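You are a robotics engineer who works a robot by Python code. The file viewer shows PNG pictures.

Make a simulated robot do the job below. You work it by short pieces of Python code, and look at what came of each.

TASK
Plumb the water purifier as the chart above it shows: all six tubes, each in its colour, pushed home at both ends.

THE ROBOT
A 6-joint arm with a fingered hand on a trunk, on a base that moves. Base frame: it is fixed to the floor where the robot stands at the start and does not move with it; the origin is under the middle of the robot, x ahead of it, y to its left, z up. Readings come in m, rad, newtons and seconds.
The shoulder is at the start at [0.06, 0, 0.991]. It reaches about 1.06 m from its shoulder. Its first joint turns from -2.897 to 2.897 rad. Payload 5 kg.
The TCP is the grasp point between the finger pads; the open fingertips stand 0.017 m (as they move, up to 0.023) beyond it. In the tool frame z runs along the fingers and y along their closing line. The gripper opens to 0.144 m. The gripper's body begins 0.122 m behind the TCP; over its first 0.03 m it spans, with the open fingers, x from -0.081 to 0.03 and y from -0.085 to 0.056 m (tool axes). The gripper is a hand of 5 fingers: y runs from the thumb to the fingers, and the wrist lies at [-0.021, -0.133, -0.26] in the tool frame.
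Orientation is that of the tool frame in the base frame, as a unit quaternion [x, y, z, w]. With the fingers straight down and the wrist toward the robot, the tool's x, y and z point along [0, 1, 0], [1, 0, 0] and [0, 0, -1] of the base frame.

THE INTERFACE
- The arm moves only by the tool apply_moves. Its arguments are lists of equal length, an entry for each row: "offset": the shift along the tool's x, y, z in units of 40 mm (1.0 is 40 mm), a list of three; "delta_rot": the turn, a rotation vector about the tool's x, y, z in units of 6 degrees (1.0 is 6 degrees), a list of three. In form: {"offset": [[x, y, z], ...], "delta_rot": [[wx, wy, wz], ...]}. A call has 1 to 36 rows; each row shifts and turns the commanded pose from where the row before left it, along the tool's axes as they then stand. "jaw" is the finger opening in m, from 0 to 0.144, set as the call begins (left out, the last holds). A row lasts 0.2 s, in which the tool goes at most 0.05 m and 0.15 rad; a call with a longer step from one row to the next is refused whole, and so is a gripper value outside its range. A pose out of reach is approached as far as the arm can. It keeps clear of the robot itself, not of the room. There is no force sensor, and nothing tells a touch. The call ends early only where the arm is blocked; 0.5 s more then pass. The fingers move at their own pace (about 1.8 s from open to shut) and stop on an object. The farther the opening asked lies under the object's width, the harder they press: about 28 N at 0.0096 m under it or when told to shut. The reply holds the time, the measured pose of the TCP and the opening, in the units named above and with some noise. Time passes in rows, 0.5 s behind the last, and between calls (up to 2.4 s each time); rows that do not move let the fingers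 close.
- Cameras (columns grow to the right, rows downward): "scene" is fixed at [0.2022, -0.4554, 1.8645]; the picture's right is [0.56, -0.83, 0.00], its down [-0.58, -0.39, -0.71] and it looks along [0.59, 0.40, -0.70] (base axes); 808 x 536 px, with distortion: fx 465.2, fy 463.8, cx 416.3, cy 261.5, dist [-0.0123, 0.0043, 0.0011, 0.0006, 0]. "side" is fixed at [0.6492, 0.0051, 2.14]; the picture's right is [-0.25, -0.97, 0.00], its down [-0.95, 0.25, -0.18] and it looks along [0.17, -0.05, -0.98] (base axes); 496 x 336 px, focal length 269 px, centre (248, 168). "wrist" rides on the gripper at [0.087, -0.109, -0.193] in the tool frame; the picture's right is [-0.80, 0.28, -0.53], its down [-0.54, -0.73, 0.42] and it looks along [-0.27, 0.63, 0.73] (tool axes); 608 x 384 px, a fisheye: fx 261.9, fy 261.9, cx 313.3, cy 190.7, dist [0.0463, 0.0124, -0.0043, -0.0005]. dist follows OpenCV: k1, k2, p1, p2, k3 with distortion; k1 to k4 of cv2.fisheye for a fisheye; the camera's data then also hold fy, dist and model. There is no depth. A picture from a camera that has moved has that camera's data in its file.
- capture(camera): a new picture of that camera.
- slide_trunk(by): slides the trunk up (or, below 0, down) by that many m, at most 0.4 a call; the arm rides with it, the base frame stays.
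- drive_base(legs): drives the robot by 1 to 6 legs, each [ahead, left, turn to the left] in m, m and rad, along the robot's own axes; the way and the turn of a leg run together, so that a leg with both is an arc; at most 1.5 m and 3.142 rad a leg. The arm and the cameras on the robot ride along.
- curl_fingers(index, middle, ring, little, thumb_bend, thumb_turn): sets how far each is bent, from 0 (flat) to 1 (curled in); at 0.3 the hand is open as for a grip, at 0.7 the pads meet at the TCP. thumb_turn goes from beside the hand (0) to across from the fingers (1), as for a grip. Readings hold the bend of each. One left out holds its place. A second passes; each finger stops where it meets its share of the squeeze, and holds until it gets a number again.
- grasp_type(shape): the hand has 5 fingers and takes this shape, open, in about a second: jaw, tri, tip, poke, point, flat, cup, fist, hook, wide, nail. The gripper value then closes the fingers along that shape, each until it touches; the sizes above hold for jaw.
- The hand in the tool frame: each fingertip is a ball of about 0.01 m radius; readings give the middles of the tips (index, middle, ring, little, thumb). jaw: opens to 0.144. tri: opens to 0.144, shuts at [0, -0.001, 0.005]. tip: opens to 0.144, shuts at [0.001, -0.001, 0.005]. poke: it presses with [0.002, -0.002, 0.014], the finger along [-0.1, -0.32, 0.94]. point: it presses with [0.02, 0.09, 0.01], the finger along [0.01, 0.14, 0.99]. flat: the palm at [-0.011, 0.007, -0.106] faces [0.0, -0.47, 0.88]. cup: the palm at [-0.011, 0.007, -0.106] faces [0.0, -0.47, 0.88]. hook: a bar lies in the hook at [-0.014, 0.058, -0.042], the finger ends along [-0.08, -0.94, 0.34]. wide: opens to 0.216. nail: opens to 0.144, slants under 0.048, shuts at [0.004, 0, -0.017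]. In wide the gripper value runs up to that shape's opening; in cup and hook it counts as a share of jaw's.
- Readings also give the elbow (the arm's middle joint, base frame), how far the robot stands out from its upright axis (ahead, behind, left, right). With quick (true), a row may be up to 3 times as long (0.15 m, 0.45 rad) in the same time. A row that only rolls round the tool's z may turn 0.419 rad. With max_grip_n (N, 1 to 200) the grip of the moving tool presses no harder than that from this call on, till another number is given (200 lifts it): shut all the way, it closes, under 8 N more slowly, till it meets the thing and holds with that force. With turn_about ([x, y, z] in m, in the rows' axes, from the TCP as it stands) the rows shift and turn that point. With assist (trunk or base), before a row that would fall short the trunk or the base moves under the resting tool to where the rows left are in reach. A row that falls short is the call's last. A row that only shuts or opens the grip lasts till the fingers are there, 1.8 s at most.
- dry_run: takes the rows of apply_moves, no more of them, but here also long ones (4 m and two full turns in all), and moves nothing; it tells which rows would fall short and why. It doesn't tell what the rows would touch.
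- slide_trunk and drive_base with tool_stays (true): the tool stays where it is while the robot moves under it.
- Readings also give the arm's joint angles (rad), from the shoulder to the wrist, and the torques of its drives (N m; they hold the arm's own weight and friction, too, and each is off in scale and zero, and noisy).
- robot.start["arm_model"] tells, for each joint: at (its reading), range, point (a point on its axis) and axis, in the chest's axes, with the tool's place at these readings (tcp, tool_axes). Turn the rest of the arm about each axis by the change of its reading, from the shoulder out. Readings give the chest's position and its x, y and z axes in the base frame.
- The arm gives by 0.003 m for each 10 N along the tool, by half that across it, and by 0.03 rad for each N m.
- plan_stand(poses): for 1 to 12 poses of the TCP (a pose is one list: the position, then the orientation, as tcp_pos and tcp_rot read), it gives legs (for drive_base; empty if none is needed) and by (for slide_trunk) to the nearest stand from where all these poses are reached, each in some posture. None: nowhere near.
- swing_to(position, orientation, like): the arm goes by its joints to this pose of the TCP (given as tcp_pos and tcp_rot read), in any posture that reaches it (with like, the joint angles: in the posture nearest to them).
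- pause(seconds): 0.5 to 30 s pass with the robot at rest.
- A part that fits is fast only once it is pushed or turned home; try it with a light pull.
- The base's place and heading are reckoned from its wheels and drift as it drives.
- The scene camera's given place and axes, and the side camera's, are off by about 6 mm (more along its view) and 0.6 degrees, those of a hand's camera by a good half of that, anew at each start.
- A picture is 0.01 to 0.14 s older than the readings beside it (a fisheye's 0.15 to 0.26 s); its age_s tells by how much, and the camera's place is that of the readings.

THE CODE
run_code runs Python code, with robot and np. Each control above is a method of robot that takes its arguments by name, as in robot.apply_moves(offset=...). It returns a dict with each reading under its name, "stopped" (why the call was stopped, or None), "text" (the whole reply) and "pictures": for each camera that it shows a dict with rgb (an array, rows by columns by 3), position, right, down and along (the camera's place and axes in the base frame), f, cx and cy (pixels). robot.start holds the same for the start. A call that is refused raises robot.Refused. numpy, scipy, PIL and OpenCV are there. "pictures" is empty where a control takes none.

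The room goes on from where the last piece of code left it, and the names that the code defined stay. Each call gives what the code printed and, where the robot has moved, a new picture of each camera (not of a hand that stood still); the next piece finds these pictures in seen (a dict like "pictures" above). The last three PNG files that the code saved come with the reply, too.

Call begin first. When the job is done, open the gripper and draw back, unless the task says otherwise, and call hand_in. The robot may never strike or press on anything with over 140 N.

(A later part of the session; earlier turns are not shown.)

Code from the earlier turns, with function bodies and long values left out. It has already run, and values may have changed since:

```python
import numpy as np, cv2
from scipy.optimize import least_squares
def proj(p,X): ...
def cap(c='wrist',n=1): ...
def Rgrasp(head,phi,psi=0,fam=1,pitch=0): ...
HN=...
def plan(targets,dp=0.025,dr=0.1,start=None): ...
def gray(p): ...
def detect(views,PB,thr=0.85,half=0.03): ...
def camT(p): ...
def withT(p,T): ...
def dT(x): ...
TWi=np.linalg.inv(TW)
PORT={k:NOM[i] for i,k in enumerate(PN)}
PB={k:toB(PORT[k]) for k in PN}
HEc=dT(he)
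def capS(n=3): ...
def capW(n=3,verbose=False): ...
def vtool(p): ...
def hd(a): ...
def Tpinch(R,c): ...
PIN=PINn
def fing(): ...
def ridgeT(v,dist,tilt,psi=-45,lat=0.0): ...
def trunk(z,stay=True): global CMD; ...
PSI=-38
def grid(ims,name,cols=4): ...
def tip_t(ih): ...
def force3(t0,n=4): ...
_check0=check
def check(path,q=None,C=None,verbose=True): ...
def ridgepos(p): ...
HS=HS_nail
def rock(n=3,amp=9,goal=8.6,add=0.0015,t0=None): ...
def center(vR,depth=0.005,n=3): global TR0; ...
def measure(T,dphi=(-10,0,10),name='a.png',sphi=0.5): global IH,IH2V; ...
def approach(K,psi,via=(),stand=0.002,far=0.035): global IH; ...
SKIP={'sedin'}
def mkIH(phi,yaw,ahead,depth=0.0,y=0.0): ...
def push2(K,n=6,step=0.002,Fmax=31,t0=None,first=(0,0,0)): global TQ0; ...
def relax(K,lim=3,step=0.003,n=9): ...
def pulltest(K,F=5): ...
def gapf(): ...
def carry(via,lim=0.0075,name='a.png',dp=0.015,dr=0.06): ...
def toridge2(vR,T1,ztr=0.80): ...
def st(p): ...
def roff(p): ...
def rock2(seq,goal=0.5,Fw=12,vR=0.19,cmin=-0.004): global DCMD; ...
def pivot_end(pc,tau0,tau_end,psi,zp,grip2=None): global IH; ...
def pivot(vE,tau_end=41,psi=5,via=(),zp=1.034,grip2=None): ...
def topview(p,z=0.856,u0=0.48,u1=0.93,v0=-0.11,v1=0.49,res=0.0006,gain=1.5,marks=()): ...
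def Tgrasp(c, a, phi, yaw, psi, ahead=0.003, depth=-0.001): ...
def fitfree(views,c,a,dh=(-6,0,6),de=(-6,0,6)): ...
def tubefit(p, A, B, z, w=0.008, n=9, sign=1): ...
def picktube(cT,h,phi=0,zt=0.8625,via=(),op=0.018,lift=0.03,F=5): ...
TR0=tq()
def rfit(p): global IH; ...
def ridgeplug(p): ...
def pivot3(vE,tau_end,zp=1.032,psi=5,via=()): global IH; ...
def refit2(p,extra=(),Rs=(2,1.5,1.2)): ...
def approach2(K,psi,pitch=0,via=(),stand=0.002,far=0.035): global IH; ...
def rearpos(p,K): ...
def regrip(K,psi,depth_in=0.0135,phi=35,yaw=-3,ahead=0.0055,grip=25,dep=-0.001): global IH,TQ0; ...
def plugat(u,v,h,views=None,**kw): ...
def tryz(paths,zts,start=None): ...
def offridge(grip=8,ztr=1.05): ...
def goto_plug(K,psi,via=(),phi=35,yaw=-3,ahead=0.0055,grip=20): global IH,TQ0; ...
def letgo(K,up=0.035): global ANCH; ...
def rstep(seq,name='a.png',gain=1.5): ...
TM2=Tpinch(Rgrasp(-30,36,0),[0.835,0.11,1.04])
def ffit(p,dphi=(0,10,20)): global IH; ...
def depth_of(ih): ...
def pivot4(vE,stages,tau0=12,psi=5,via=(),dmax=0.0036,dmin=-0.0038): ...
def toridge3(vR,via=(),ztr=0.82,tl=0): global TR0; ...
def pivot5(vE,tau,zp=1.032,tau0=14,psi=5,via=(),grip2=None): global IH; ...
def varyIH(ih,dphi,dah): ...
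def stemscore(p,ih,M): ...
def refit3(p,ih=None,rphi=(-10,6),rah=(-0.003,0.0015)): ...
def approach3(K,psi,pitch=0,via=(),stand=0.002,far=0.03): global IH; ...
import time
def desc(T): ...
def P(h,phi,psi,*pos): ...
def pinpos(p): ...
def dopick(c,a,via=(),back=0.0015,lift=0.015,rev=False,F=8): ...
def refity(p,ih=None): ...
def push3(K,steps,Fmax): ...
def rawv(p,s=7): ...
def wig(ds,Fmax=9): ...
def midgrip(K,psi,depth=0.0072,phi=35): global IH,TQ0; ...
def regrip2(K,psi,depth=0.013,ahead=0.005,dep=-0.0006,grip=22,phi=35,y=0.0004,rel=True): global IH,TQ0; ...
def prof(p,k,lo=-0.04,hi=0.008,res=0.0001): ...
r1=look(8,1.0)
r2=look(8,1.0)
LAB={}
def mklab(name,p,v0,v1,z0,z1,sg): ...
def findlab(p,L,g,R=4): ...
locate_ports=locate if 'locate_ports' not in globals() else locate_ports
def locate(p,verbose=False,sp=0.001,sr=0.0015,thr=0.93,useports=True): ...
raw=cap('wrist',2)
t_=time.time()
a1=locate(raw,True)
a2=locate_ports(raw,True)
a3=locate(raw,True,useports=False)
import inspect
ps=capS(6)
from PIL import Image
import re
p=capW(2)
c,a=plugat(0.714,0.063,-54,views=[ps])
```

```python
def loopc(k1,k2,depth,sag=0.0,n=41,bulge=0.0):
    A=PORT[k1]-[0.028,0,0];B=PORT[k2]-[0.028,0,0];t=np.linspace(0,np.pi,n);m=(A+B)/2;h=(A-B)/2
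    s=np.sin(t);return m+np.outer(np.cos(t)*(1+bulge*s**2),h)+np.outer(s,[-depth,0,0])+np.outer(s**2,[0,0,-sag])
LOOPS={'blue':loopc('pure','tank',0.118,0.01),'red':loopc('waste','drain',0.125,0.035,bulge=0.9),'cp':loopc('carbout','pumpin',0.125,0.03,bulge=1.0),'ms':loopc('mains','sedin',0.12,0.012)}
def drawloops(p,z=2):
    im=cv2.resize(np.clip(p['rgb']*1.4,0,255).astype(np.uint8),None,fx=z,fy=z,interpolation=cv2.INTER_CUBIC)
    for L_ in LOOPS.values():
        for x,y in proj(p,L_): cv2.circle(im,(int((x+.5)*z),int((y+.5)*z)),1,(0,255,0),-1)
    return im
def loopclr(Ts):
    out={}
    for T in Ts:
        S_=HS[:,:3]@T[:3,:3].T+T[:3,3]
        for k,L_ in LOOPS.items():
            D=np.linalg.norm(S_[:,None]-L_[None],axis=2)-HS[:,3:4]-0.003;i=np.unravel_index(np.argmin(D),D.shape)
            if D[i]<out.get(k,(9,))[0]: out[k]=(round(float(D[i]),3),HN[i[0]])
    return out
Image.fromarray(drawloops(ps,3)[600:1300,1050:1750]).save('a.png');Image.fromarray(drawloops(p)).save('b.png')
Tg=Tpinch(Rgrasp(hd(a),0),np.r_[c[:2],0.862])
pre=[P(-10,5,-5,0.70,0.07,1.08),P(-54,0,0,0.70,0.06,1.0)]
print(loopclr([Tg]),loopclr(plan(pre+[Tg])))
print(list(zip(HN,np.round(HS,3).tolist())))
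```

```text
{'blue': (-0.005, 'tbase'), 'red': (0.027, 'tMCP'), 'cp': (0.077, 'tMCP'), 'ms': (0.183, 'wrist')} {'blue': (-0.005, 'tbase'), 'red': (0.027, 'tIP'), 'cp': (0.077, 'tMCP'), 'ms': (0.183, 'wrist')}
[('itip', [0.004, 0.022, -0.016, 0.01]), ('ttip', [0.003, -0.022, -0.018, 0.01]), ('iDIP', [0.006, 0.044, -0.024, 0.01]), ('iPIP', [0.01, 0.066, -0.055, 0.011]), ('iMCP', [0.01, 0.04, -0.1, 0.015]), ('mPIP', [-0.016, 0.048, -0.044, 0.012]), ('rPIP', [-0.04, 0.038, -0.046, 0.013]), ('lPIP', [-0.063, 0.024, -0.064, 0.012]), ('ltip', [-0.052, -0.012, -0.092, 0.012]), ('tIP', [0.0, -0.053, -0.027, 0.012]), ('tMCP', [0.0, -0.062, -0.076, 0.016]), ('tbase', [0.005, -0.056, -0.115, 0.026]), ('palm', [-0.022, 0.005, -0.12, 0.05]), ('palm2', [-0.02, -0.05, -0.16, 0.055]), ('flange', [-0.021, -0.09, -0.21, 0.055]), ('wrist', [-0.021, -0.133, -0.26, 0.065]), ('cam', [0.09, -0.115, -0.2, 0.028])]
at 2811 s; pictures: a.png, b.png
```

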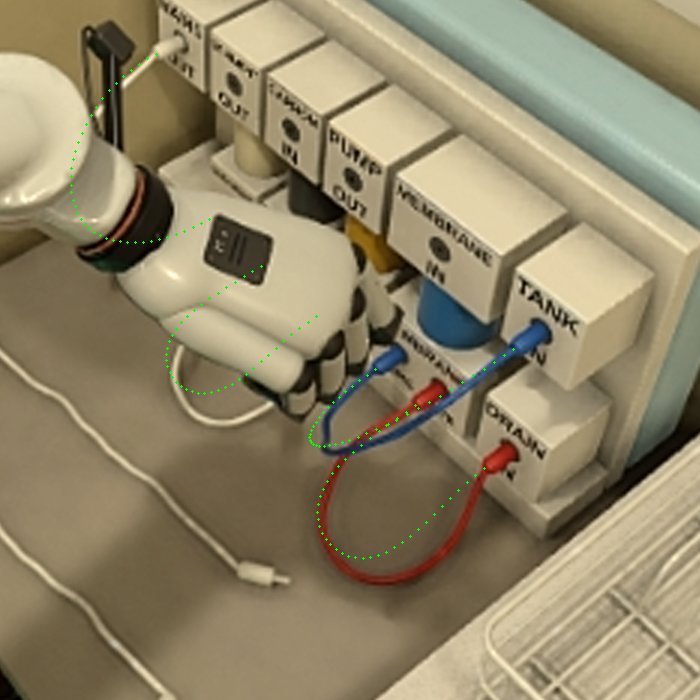

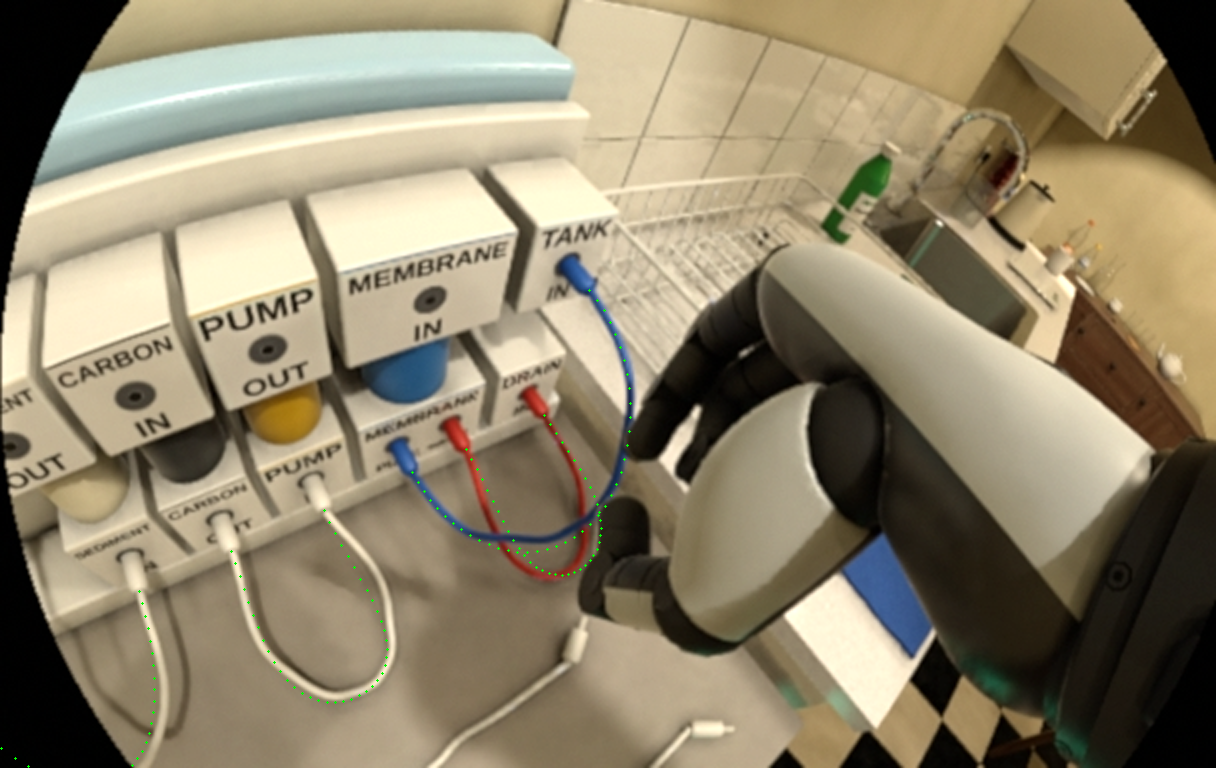

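```python
LOOPS['blue']=loopc('pure','tank',0.111,0.014);LOOPS['red']=loopc('waste','drain',0.122,0.055,bulge=0.9);LOOPS['cp']=loopc('carbout','pumpin',0.12,0.055,bulge=1.0)
pre=[P(-10,5,-5,0.70,0.06,1.10),P(-54,0,0,0.70,0.055,1.0)]
via=[P(-50,10,0,0.695,0.07,0.93),P(-35,18,0,0.69,0.09,1.02),P(0,28,0,0.70,0.10,1.13),P(25,36,0,0.73,0.08,1.22),P(40,38,0,0.78,0.06,1.26)]
tryz(pre+[Tg]+via,(0.95,1.0,1.07,1.12))
print(loopclr(plan(pre+[Tg]+via)))
```

```text
0.95 slide err 0.0000 {'err': 0.0, 'margin': -0.16, 'maxdq': 0.18, 'minq6': 1.07, 'q': array([ 0.4 , -0.03,  1.37, -0.38,  1.07,  0.74]), 'tips': (0.0017, 'itip', 'table', 37), 'body': (0.0087, 'iDIP', 'table', 37)}
1.0 slide err 0.0000 {'err': 0.0, 'margin': 0.26, 'maxdq': 0.12, 'minq6': 0.92, 'q': array([ 0.4 , -0.07,  1.54, -0.35,  0.92,  0.8 ]), 'tips': (0.0017, 'itip', 'table', 37), 'body': (0.0087, 'iDIP', 'table', 37)}
1.07 slide err 0.0000 {'err': 0.0, 'margin': 0.55, 'maxdq': 0.15, 'minq6': 0.72, 'q': array([ 0.4 , -0.09,  1.73, -0.31,  0.72,  0.89]), 'tips': (0.0017, 'itip', 'table', 37), 'body': (0.0087, 'iDIP', 'table', 37)}
1.12 slide err 0.0000 {'err': 0.0, 'margin': 0.53, 'maxdq': 0.18, 'minq6': 0.58, 'q': array([ 0.4 , -0.09,  1.85, -0.3 ,  0.58,  0.96]), 'tips': (0.0017, 'itip', 'table', 37), 'body': (0.0087, 'iDIP', 'table', 37)}
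{'blue': (0.001, 'tbase'), 'red': (0.029, 'tIP'), 'cp': (0.081, 'tMCP'), 'ms': (0.169, 'wrist')}
at 2811 s; pictures: none, as the robot has not moved
```

```python
p,c,a=dopick(c,a,via=pre,back=0.002,lift=0.008,F=8.5);print(gapf())
```

```text
at [0.706  0.0679 0.8959] err mm/deg [-4.2  0.9  0.9] [0.65 0.15 0.59] open 0.0256
fit c [715.   62.9 857.8] head -55.7 elev 0.0 score 33.1
ports 0 diff [1.2 0.1 0. ]
servo 2 left mm [-1.  -0.4  1.1] deg [ 0.05 -0.19 -0.08] ports 0
down 4 F 9.5 seen [ 0.7 -0.2 -2.2]
shut open 0.0122 idx [0.0058, 0.0146, -0.0174] th [0.003, -0.0158, -0.0182] tq [-0.57, -29.21, -1.41, -10.16, -0.47, 0.24, -0.06]
held? open 0.0108 idx [0.0062, 0.0149, -0.0159] th [0.003, -0.0158, -0.0182] tq [-0.22, -31.65, -1.13, -11.8, -1.1, 0.96, 0.02]
10.700000000000003
at 2833 s; pictures: scene, wrist, side, b.png, a.png
```

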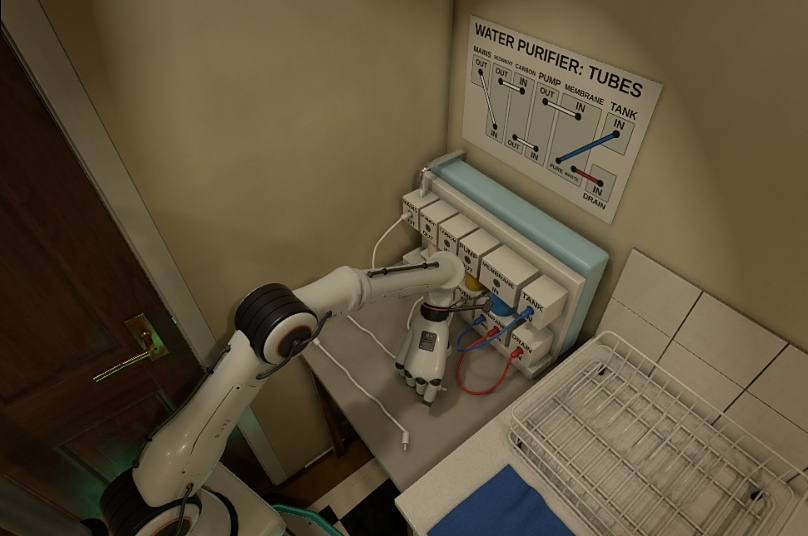

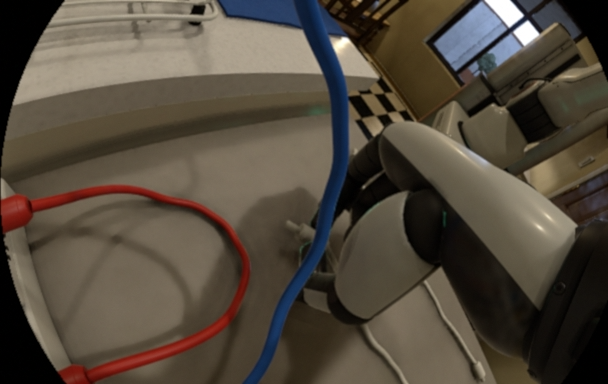

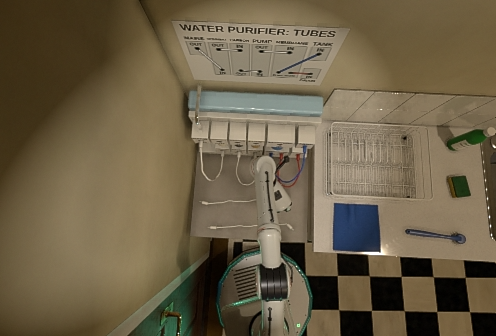

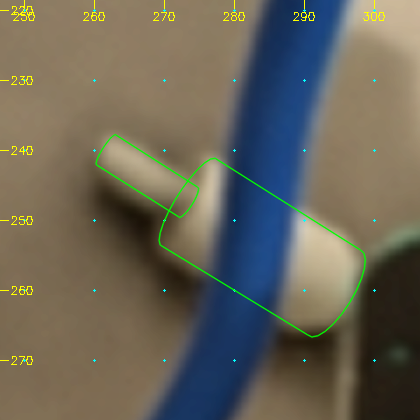

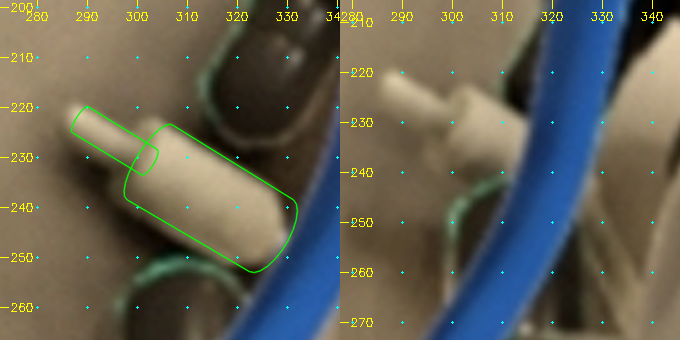

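```python
via=[P(-52,6,0,0.70,0.07,0.90),P(-48,12,0,0.685,0.085,0.96),P(-35,18,0,0.68,0.11,1.04),P(0,28,0,0.69,0.13,1.14),P(25,36,0,0.72,0.12,1.23),P(40,38,0,0.77,0.09,1.26)]
print(loopclr(plan(via)));ok=carry(via);print(ok)
```

```text
{'blue': (0.02, 'tbase'), 'red': (0.039, 'tIP'), 'cp': (0.086, 'tIP'), 'ms': (0.166, 'wrist')}
open 0.0108 gap 10.7 [0.699 0.071 0.883]
open 0.0108 gap 10.7 [0.685 0.085 0.943]
open 0.0108 gap 10.7 [0.681 0.108 1.023]
open 0.0108 gap 10.7 [0.695 0.13  1.123]
open 0.0106 gap 10.7 [0.727 0.123 1.214]
open 0.0106 gap 10.7 [0.776 0.095 1.244]
True
at 2845 s; pictures: scene, wrist, side, a.png
```

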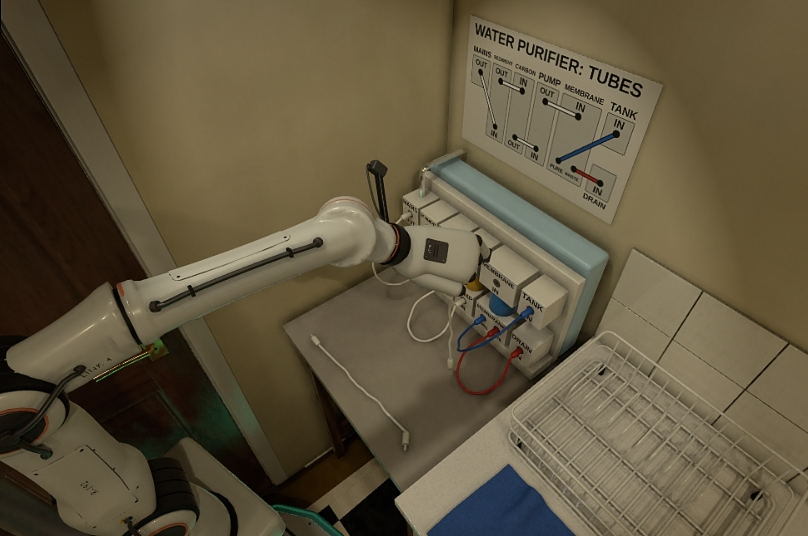

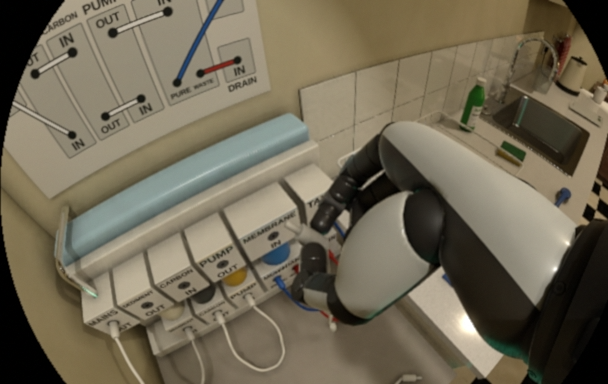

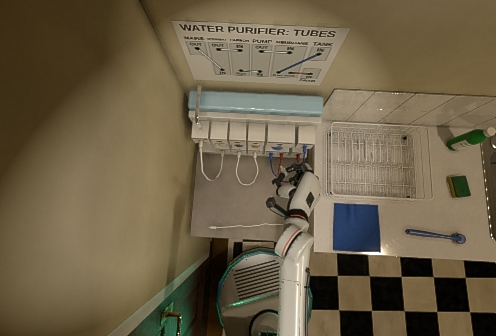

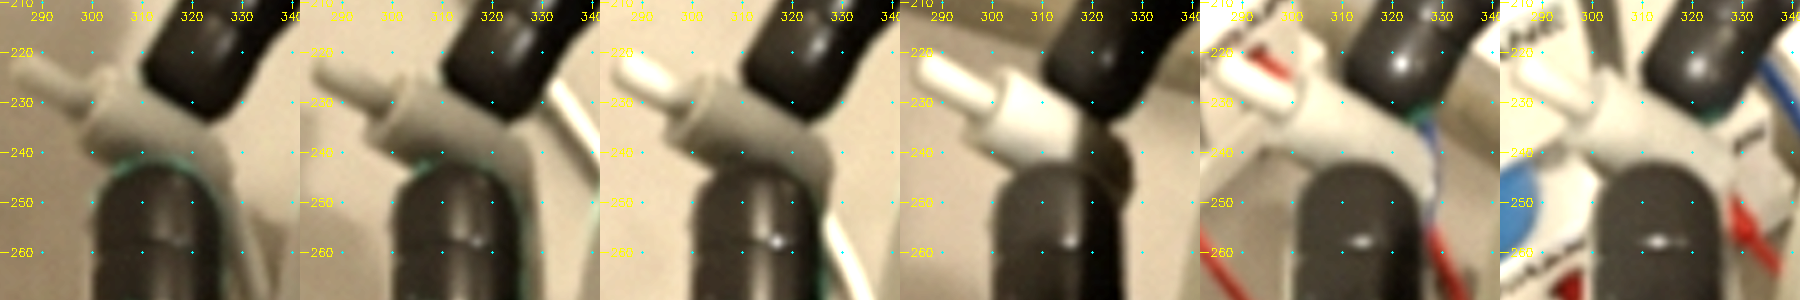

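```python
vR=0.185
via2=[P(50,36,-5,.805,.15,1.255),P(65,30,-15,.825,.17,1.21),P(80,20,-28,.86,.18,1.17)]
tryz(via2+[ridgeT(vR,0.05,8,PSI),ridgeT(vR,0.028,0,PSI),ridgeT(vR,0.007,0,PSI),ridgeT(vR,0.006,15,PSI)],(0.80,0.82,0.85))
print(loopclr(plan(via2+[ridgeT(vR,0.05,8,PSI),ridgeT(vR,0.007,0,PSI),ridgeT(vR,0.006,15,PSI)])))
```

```text
0.8 slide err 0.0000 {'err': 0.0, 'margin': 0.39, 'maxdq': 0.18, 'minq6': 0.43, 'q': array([ 0.3 ,  0.22,  1.26,  0.42,  0.46, -0.46]), 'tips': (0.0088, 'itip', 'pur', 31), 'body': (0.028, 'iDIP', 'pur', 31)}
0.82 slide err 0.0000 {'err': 0.0, 'margin': 0.64, 'maxdq': 0.21, 'minq6': 0.37, 'q': array([ 0.3 ,  0.2 ,  1.32,  0.51,  0.4 , -0.52]), 'tips': (0.0088, 'itip', 'pur', 31), 'body': (0.028, 'iDIP', 'pur', 31)}
0.85 slide err 0.0000 {'err': 0.0, 'margin': 0.86, 'maxdq': 0.27, 'minq6': 0.29, 'q': array([ 0.3 ,  0.2 ,  1.41,  0.67,  0.34, -0.66]), 'tips': (0.0088, 'itip', 'pur', 31), 'body': (0.028, 'iDIP', 'pur', 31)}
{'blue': (0.126, 'palm2'), 'red': (0.185, 'tIP'), 'cp': (0.154, 'tIP'), 'ms': (0.188, 'cam')}
at 2845 s; pictures: none, as the robot has not moved
```

```python
p=toridge3(vR,via2,ztr=0.81,tl=0);IH=mkIH(0,0,0.002,0.004);print(ridgepos(p),p['nports']);grid([rfit(p)],'a.png')
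```

```text
trunk 0.8108 [0.775 0.096 1.243] [0.325, 0.188, 0.0, 0.717, -0.623, 1.616, 0.569]
servo 1 left mm [-0.5 -0.7  0.9] deg [-0.14  0.09 -0.41] ports 10
open 0.0107 idx [0.0057, 0.0138, -0.0171] th [0.003, -0.0158, -0.0182] tq [-0.65, -25.64, -1.15, -18.92, -0.25, -3.19, 0.15] 9.6
(17.0, -0.2) 10
in hand c [  6.9  -0.4 -12.6] phi 0.9 yaw 1.2 depth 4.3 ahead 3.5 score 31.4
at 2859 s; pictures: scene, wrist, side, a.png
```

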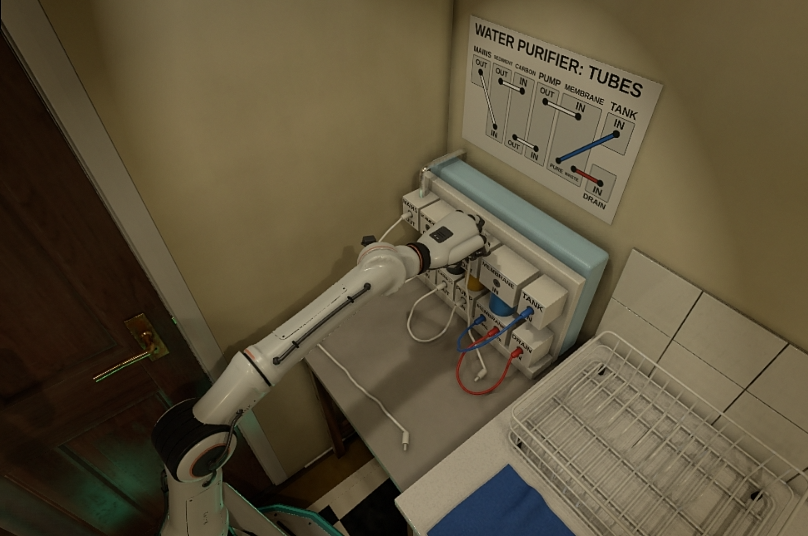

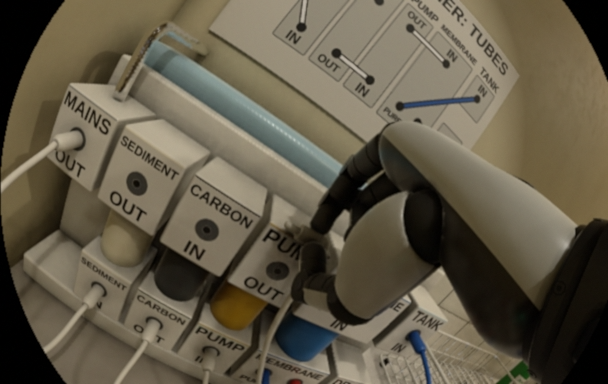

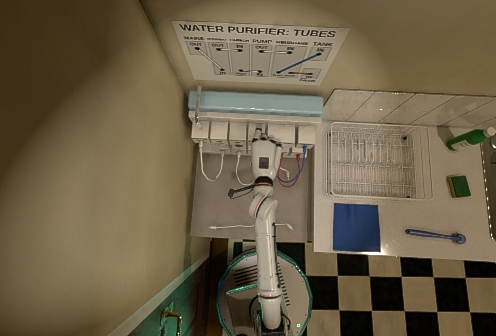

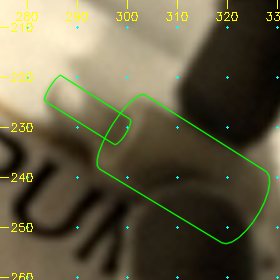

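```python
p=rstep([(0,12.5,vR),(0,9.5,vR),(0,7.6,vR)])
```

```text
tilt 0 cmd 12.5: d 13.1 lat 0.0 v 184.1 open 10.7 gap 9.6 | in hand c [  7.1  -0.5 -12.5] phi -1.1 yaw -0.4 depth 4.6 ahead 3.5 score 27.1
tilt 0 cmd 9.5: d 11.6 lat 0.3 v 184.0 open 11.5 gap 10.5 | in hand c [  7.6  -0.8 -14.2] phi -2.4 yaw -4.5 depth 3.0 ahead 4.0 score 30.0
tilt 0 cmd 7.6: d 11.0 lat 0.6 v 184.2 open 11.9 gap 10.9 | in hand c [  7.7  -1.  -15. ] phi -3.0 yaw -5.4 depth 2.3 ahead 4.1 score 28.3
at 2863 s; pictures: scene, wrist, side, a.png
```

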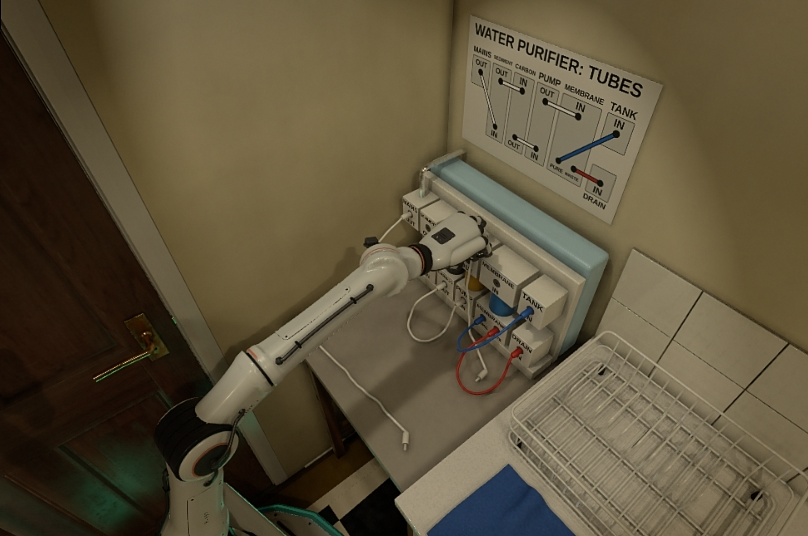

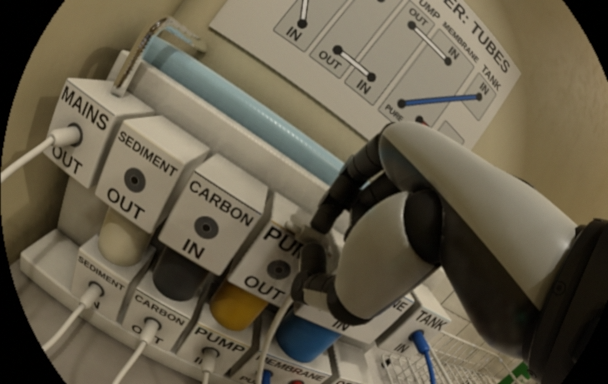

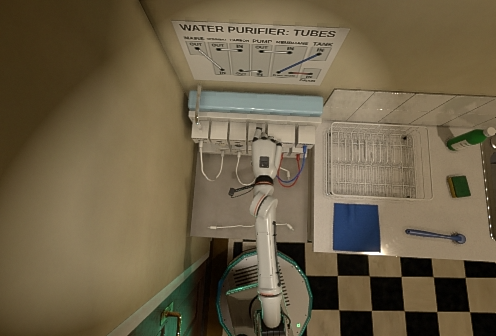

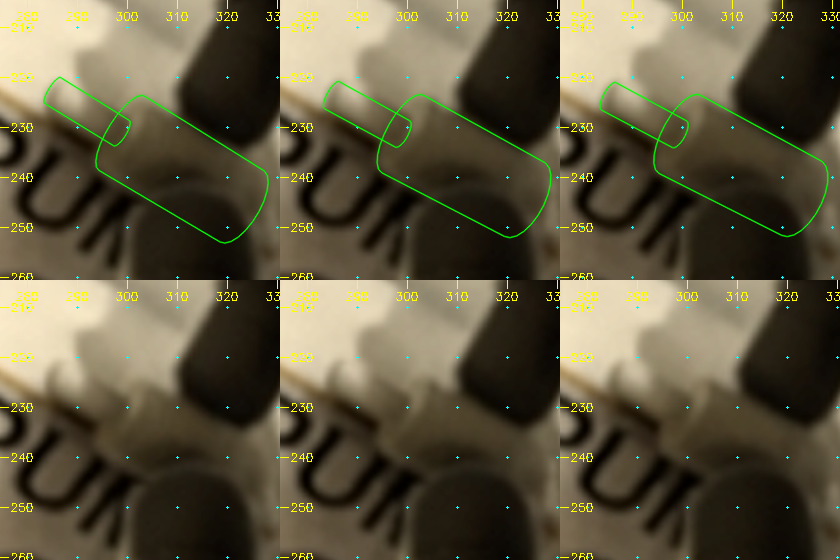

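```python
p=rstep([(8,7,vR),(15,6.4,vR),(17,5.2,vR)]);print(force3(TR0,1)[0])
```

```text
tilt 8 cmd 7.0: d 9.8 lat 0.1 v 184.0 open 11.8 gap 10.6 | in hand c [  7.4  -0.9 -15.6] phi 6.9 yaw -1.4 depth 1.0 ahead 4.1 score 33.6
tilt 15 cmd 6.4: d 9.3 lat 0.0 v 183.7 open 11.1 gap 10.6 | in hand c [  7.9  -0.8 -15.3] phi 23.7 yaw -0.1 depth -0.3 ahead 4.7 score 33.2
tilt 17 cmd 5.2: d 8.7 lat -0.1 v 183.4 open 11.2 gap 10.5 | in hand c [  7.9  -0.7 -16. ] phi 18.5 yaw -2.5 depth -0.5 ahead 4.5 score 32.0
[ 1.7 -1.   3.8]
at 2867 s; pictures: scene, wrist, side, a.png
```

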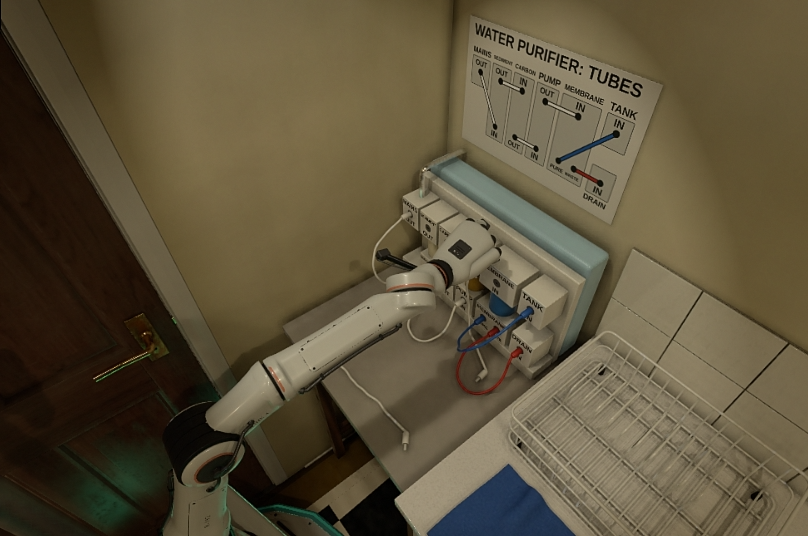

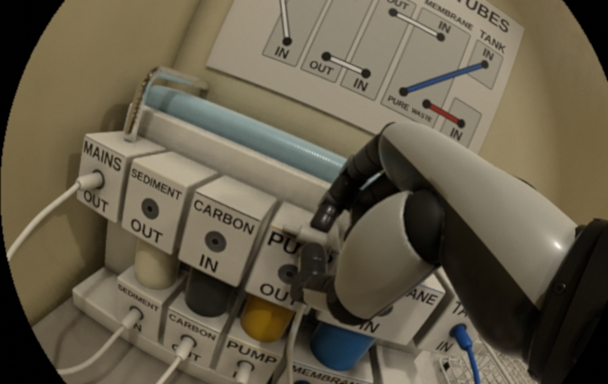

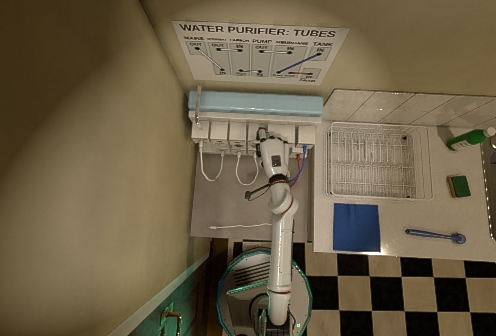

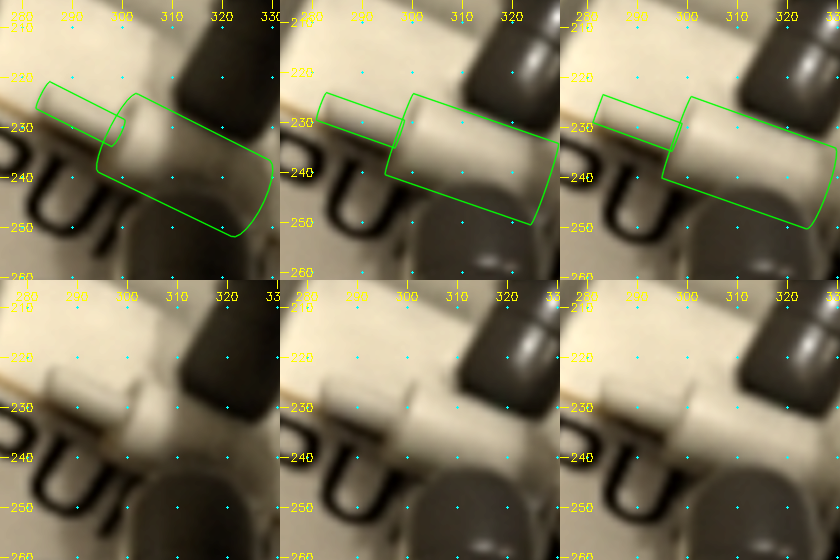

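```python
p=rstep([(15,4.2,vR),(18,3.4,vR)]);print(force3(TR0,1)[0],fing())
```

```text
tilt 15 cmd 4.2: d 8.1 lat 0.2 v 183.8 open 12.1 gap 10.6 | in hand c [  7.7  -1.  -17.4] phi 11.9 yaw -5.3 depth -1.2 ahead 4.1 score 32.5
tilt 18 cmd 3.4: d 7.7 lat 0.1 v 183.6 open 12.1 gap 11.0 | in hand c [  8.6  -0.8 -17.2] phi 24.5 yaw -0.7 depth -2.3 ahead 4.6 score 30.3
[ 0.9 -1.6  4.3] open 0.0121 idx [0.0057, 0.0138, -0.0171] th [0.0042, -0.0172, -0.0182] tq [0.56, -21.71, -0.79, -15.46, 0.66, -2.16, -0.08]
at 2870 s; pictures: scene, wrist, side, a.png
```

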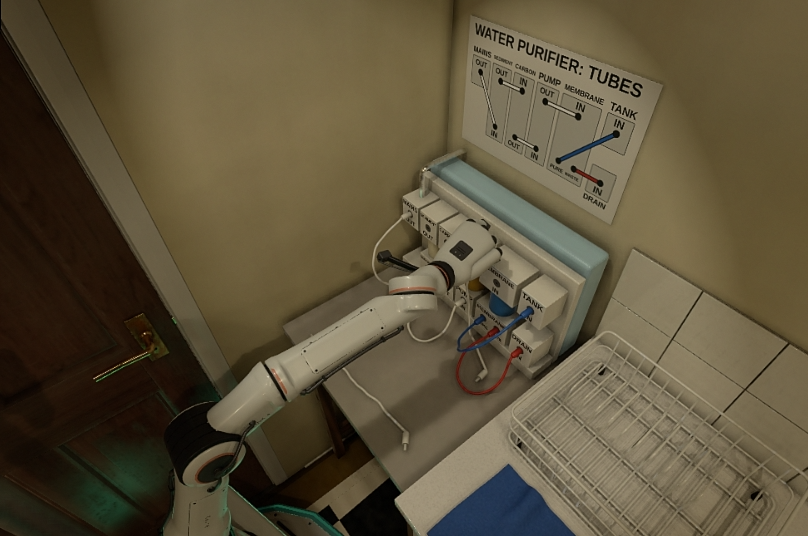

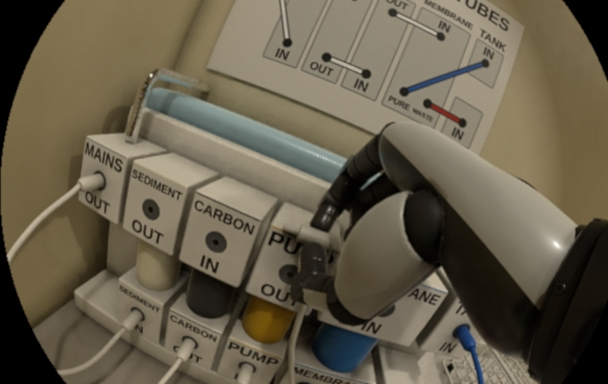

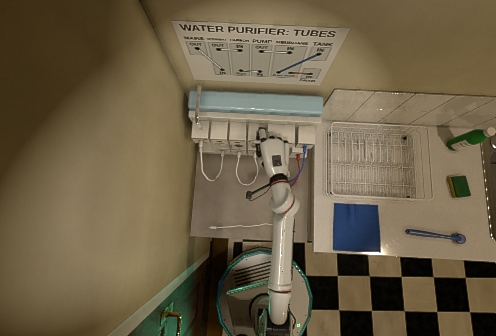

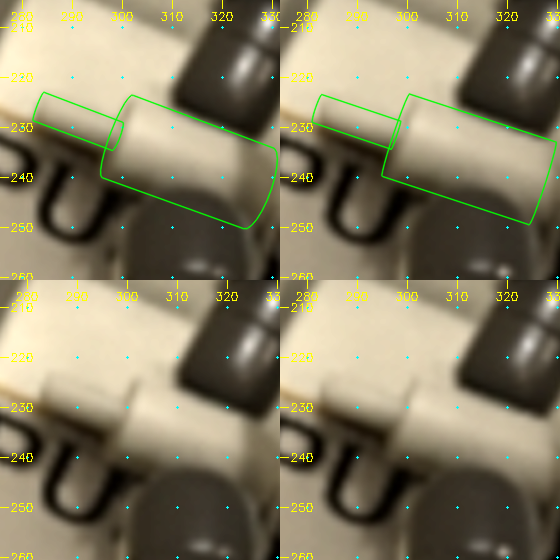

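```python
IH=mkIH(16,-3,0.004,0.0,-0.0003);offridge();ok=carry([P(75,25,-22,.85,.18,1.17)]);trunk(0.95)
via=[P(60,30,-12,.83,.175,1.22),P(45,32,-5,.81,.17,1.265)];check(plan(via));ok=carry(via)
```

```text
open 0.0094 idx [0.0057, 0.0138, -0.0171] th [0.0037, -0.017, -0.0164] tq [-0.56, -25.01, -0.58, -17.6, 1.13, -2.33, 0.08] 10.8
in hand c [  7.9  -0.9 -16.4] phi 18.7 yaw -3.2 depth -0.9 ahead 4.4 score 33.6
open 0.0094 gap 10.8 [0.858 0.182 1.155]
trunk 0.9487 [0.857 0.182 1.153] [0.271, 0.065, 0.0, 1.566, 0.084, 0.476, 0.106]
{'err': np.float64(0.0), 'margin': np.float64(1.03), 'maxdq': np.float64(0.13), 'minq6': np.float64(0.55), 'q': array([ 0.14,  0.09,  1.21, -0.68,  1.19,  0.85]), 'tips': (0.0817, 'itip', 'pur', 0), 'body': (0.0864, 'iDIP', 'pur', 0)}
open 0.0087 gap 10.1 [0.836 0.178 1.204]
open 0.0092 gap 10.1 [0.816 0.173 1.249]
at 2883 s; pictures: scene, wrist, side, b.png, a.png
```

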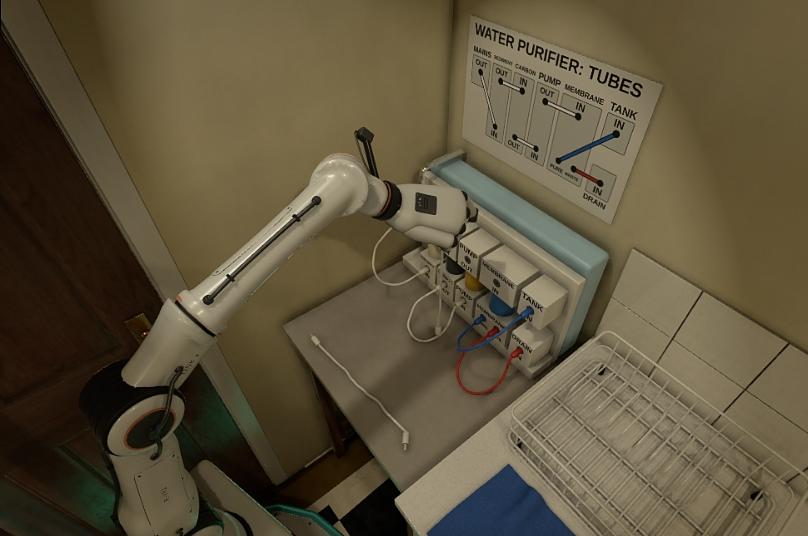

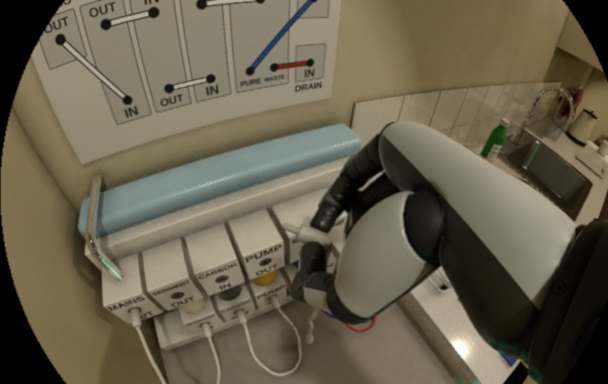

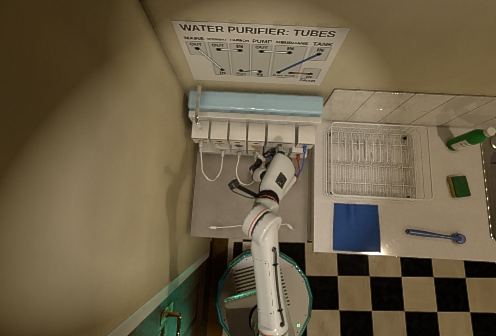

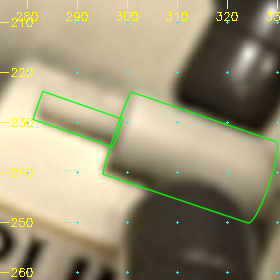

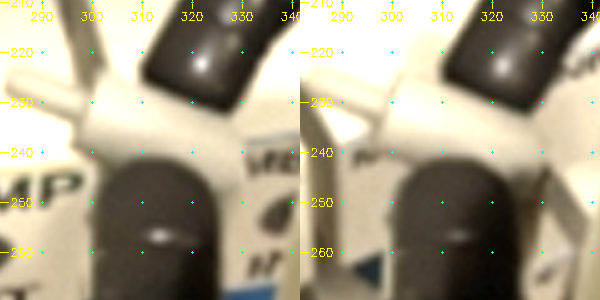

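```python
via=[P(50,32,-5,.72,.17,1.285),P(55,32,-5,.69,.345,1.275),P(55,32,-5,.69,.345,1.215),P(50,32,-5,.74,.28,1.17),P(35,32,-3,.79,.20,1.12),P(0,34,0,.80,.14,1.08)]
tryz(via+[TM2],(0.95,1.0,1.07));print(loopclr(plan(via)),loopclr([TM2]))
print(loopclr([Tpinch(Rgrasp(-10,20,3),[0.845,0.12,1.03])]),loopclr([Tpinch(Rgrasp(0,41,5),[0.893,0.125,1.03])]),loopclr([Tpinch(Rgrasp(0,41,5),[0.853,0.125,1.026])]))
```

```text
0.95 slide err 0.0000 {'err': 0.0, 'margin': 0.81, 'maxdq': 0.07, 'minq6': 0.99, 'q': array([-0.03,  0.61,  1.04, -1.54,  2.05,  1.95]), 'tips': (0.0614, 'ttip', 'pur', 57), 'body': (0.0503, 'tIP', 'pur', 57)}
1.0 slide err 0.0000 {'err': 0.0, 'margin': 0.79, 'maxdq': 0.07, 'minq6': 0.87, 'q': array([-0.03,  0.62,  1.15, -1.48,  1.94,  2.1 ]), 'tips': (0.0614, 'ttip', 'pur', 57), 'body': (0.0503, 'tIP', 'pur', 57)}
1.07 slide err 0.0000 {'err': 0.0, 'margin': 0.64, 'maxdq': 0.06, 'minq6': 0.72, 'q': array([-0.03,  0.66,  1.25, -1.41,  1.8 ,  2.28]), 'tips': (0.0614, 'ttip', 'pur', 57), 'body': (0.0503, 'tIP', 'pur', 57)}
{'blue': (0.08, 'iDIP'), 'red': (0.161, 'itip'), 'cp': (0.158, 'ttip'), 'ms': (0.168, 'tIP')} {'blue': (0.043, 'iDIP'), 'red': (0.112, 'itip'), 'cp': (0.112, 'tIP'), 'ms': (0.135, 'wrist')}
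{'blue': (0.035, 'iPIP'), 'red': (0.099, 'itip'), 'cp': (0.106, 'tIP'), 'ms': (0.189, 'wrist')} {'blue': (0.05, 'iPIP'), 'red': (0.085, 'rPIP'), 'cp': (0.101, 'tIP'), 'ms': (0.178, 'wrist')} {'blue': (0.034, 'rPIP'), 'red': (0.092, 'rPIP'), 'cp': (0.101, 'tIP'), 'ms': (0.184, 'tIP')}
at 2883 s; pictures: none, as the robot has not moved
```

```python
ok=carry(via,name='b.png')
if ok:
    IH=mkIH(15,-2,0.004,0.0005,-0.0003);p=measure(TM2,dphi=(-6,0,6))
```

```text
open 0.0092 gap 9.8 [0.725 0.173 1.269]
open 0.0092 gap 9.8 [0.695 0.349 1.259]
open 0.0093 gap 9.8 [0.695 0.349 1.199]
open 0.0087 gap 9.9 [0.745 0.283 1.154]
open 0.0101 gap 10.5 [0.796 0.202 1.104]
open 0.0101 gap 10.5 [0.807 0.14  1.064]
open 0.0101 idx [0.0047, 0.0138, -0.0166] th [0.0028, -0.0167, -0.0183] tq [-0.17, -31.25, -1.08, -14.67, -2.86, -1.29, -0.06] ports 5
in hand c [  7.4  -0.4 -16.2] phi 14.0 yaw -2.6 depth -0.2 ahead 4.0 score 79.8
at 2903 s; pictures: scene, wrist, side, b.png, a.png
```

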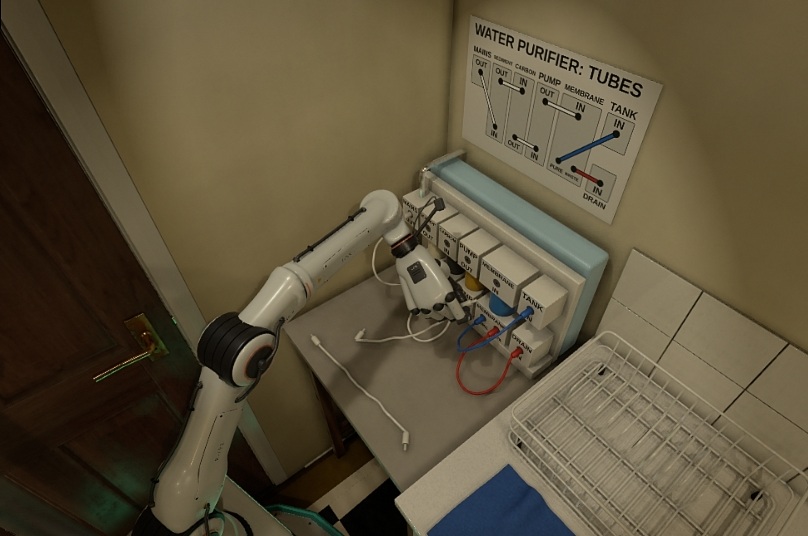

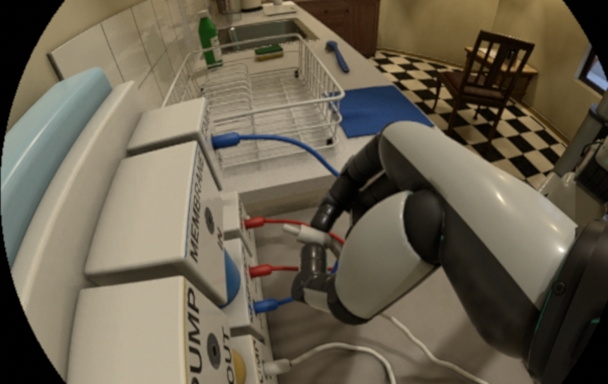

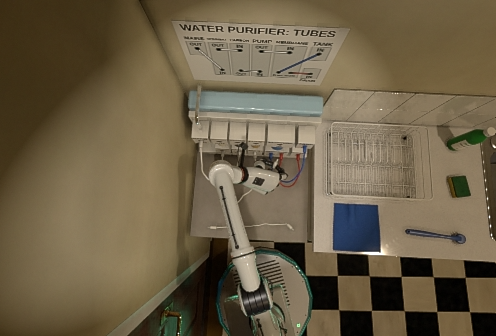

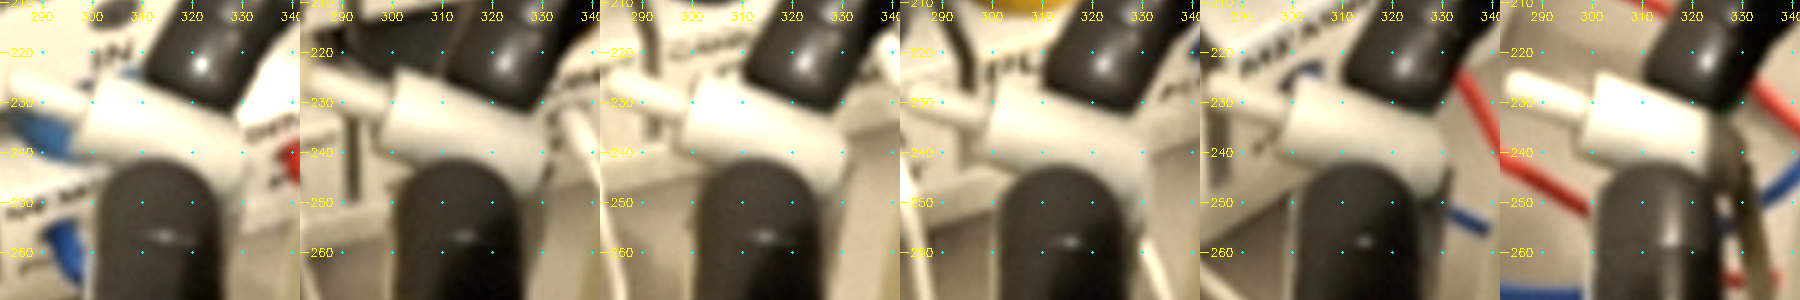

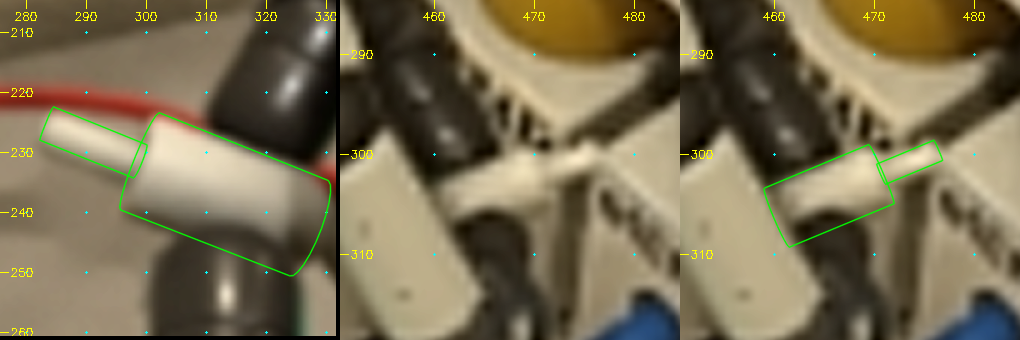

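```python
trunk(1.07);pivot5(0.125,41,via=[Tpinch(Rgrasp(-10,20,3),[0.845,0.12,1.03])],grip2=10);p=measure(TM2,dphi=(-6,0,6))
```

```text
trunk 1.0671 [0.84  0.106 1.027] [-0.031, 0.654, 0.0, 1.258, -1.421, 1.808, 2.271]
servo 1 left mm [-0.  -0.1  0.3] deg [-0.13  0.15 -0.12] ports 4
pinch [0.8918 0.1263 1.0318] open 10.1 gap 10.9
open 0.0087 idx [0.0043, 0.0139, -0.0156] th [0.0028, -0.016, -0.0171] tq [0.05, -31.72, -0.73, -14.07, -2.63, -0.48, -0.06] ports 5
in hand c [  6.4  -0.2 -14.5] phi 33.7 yaw -2.1 depth 0.4 ahead 3.8 score 72.1
at 2923 s; pictures: scene, wrist, side, b.png, a.png
```

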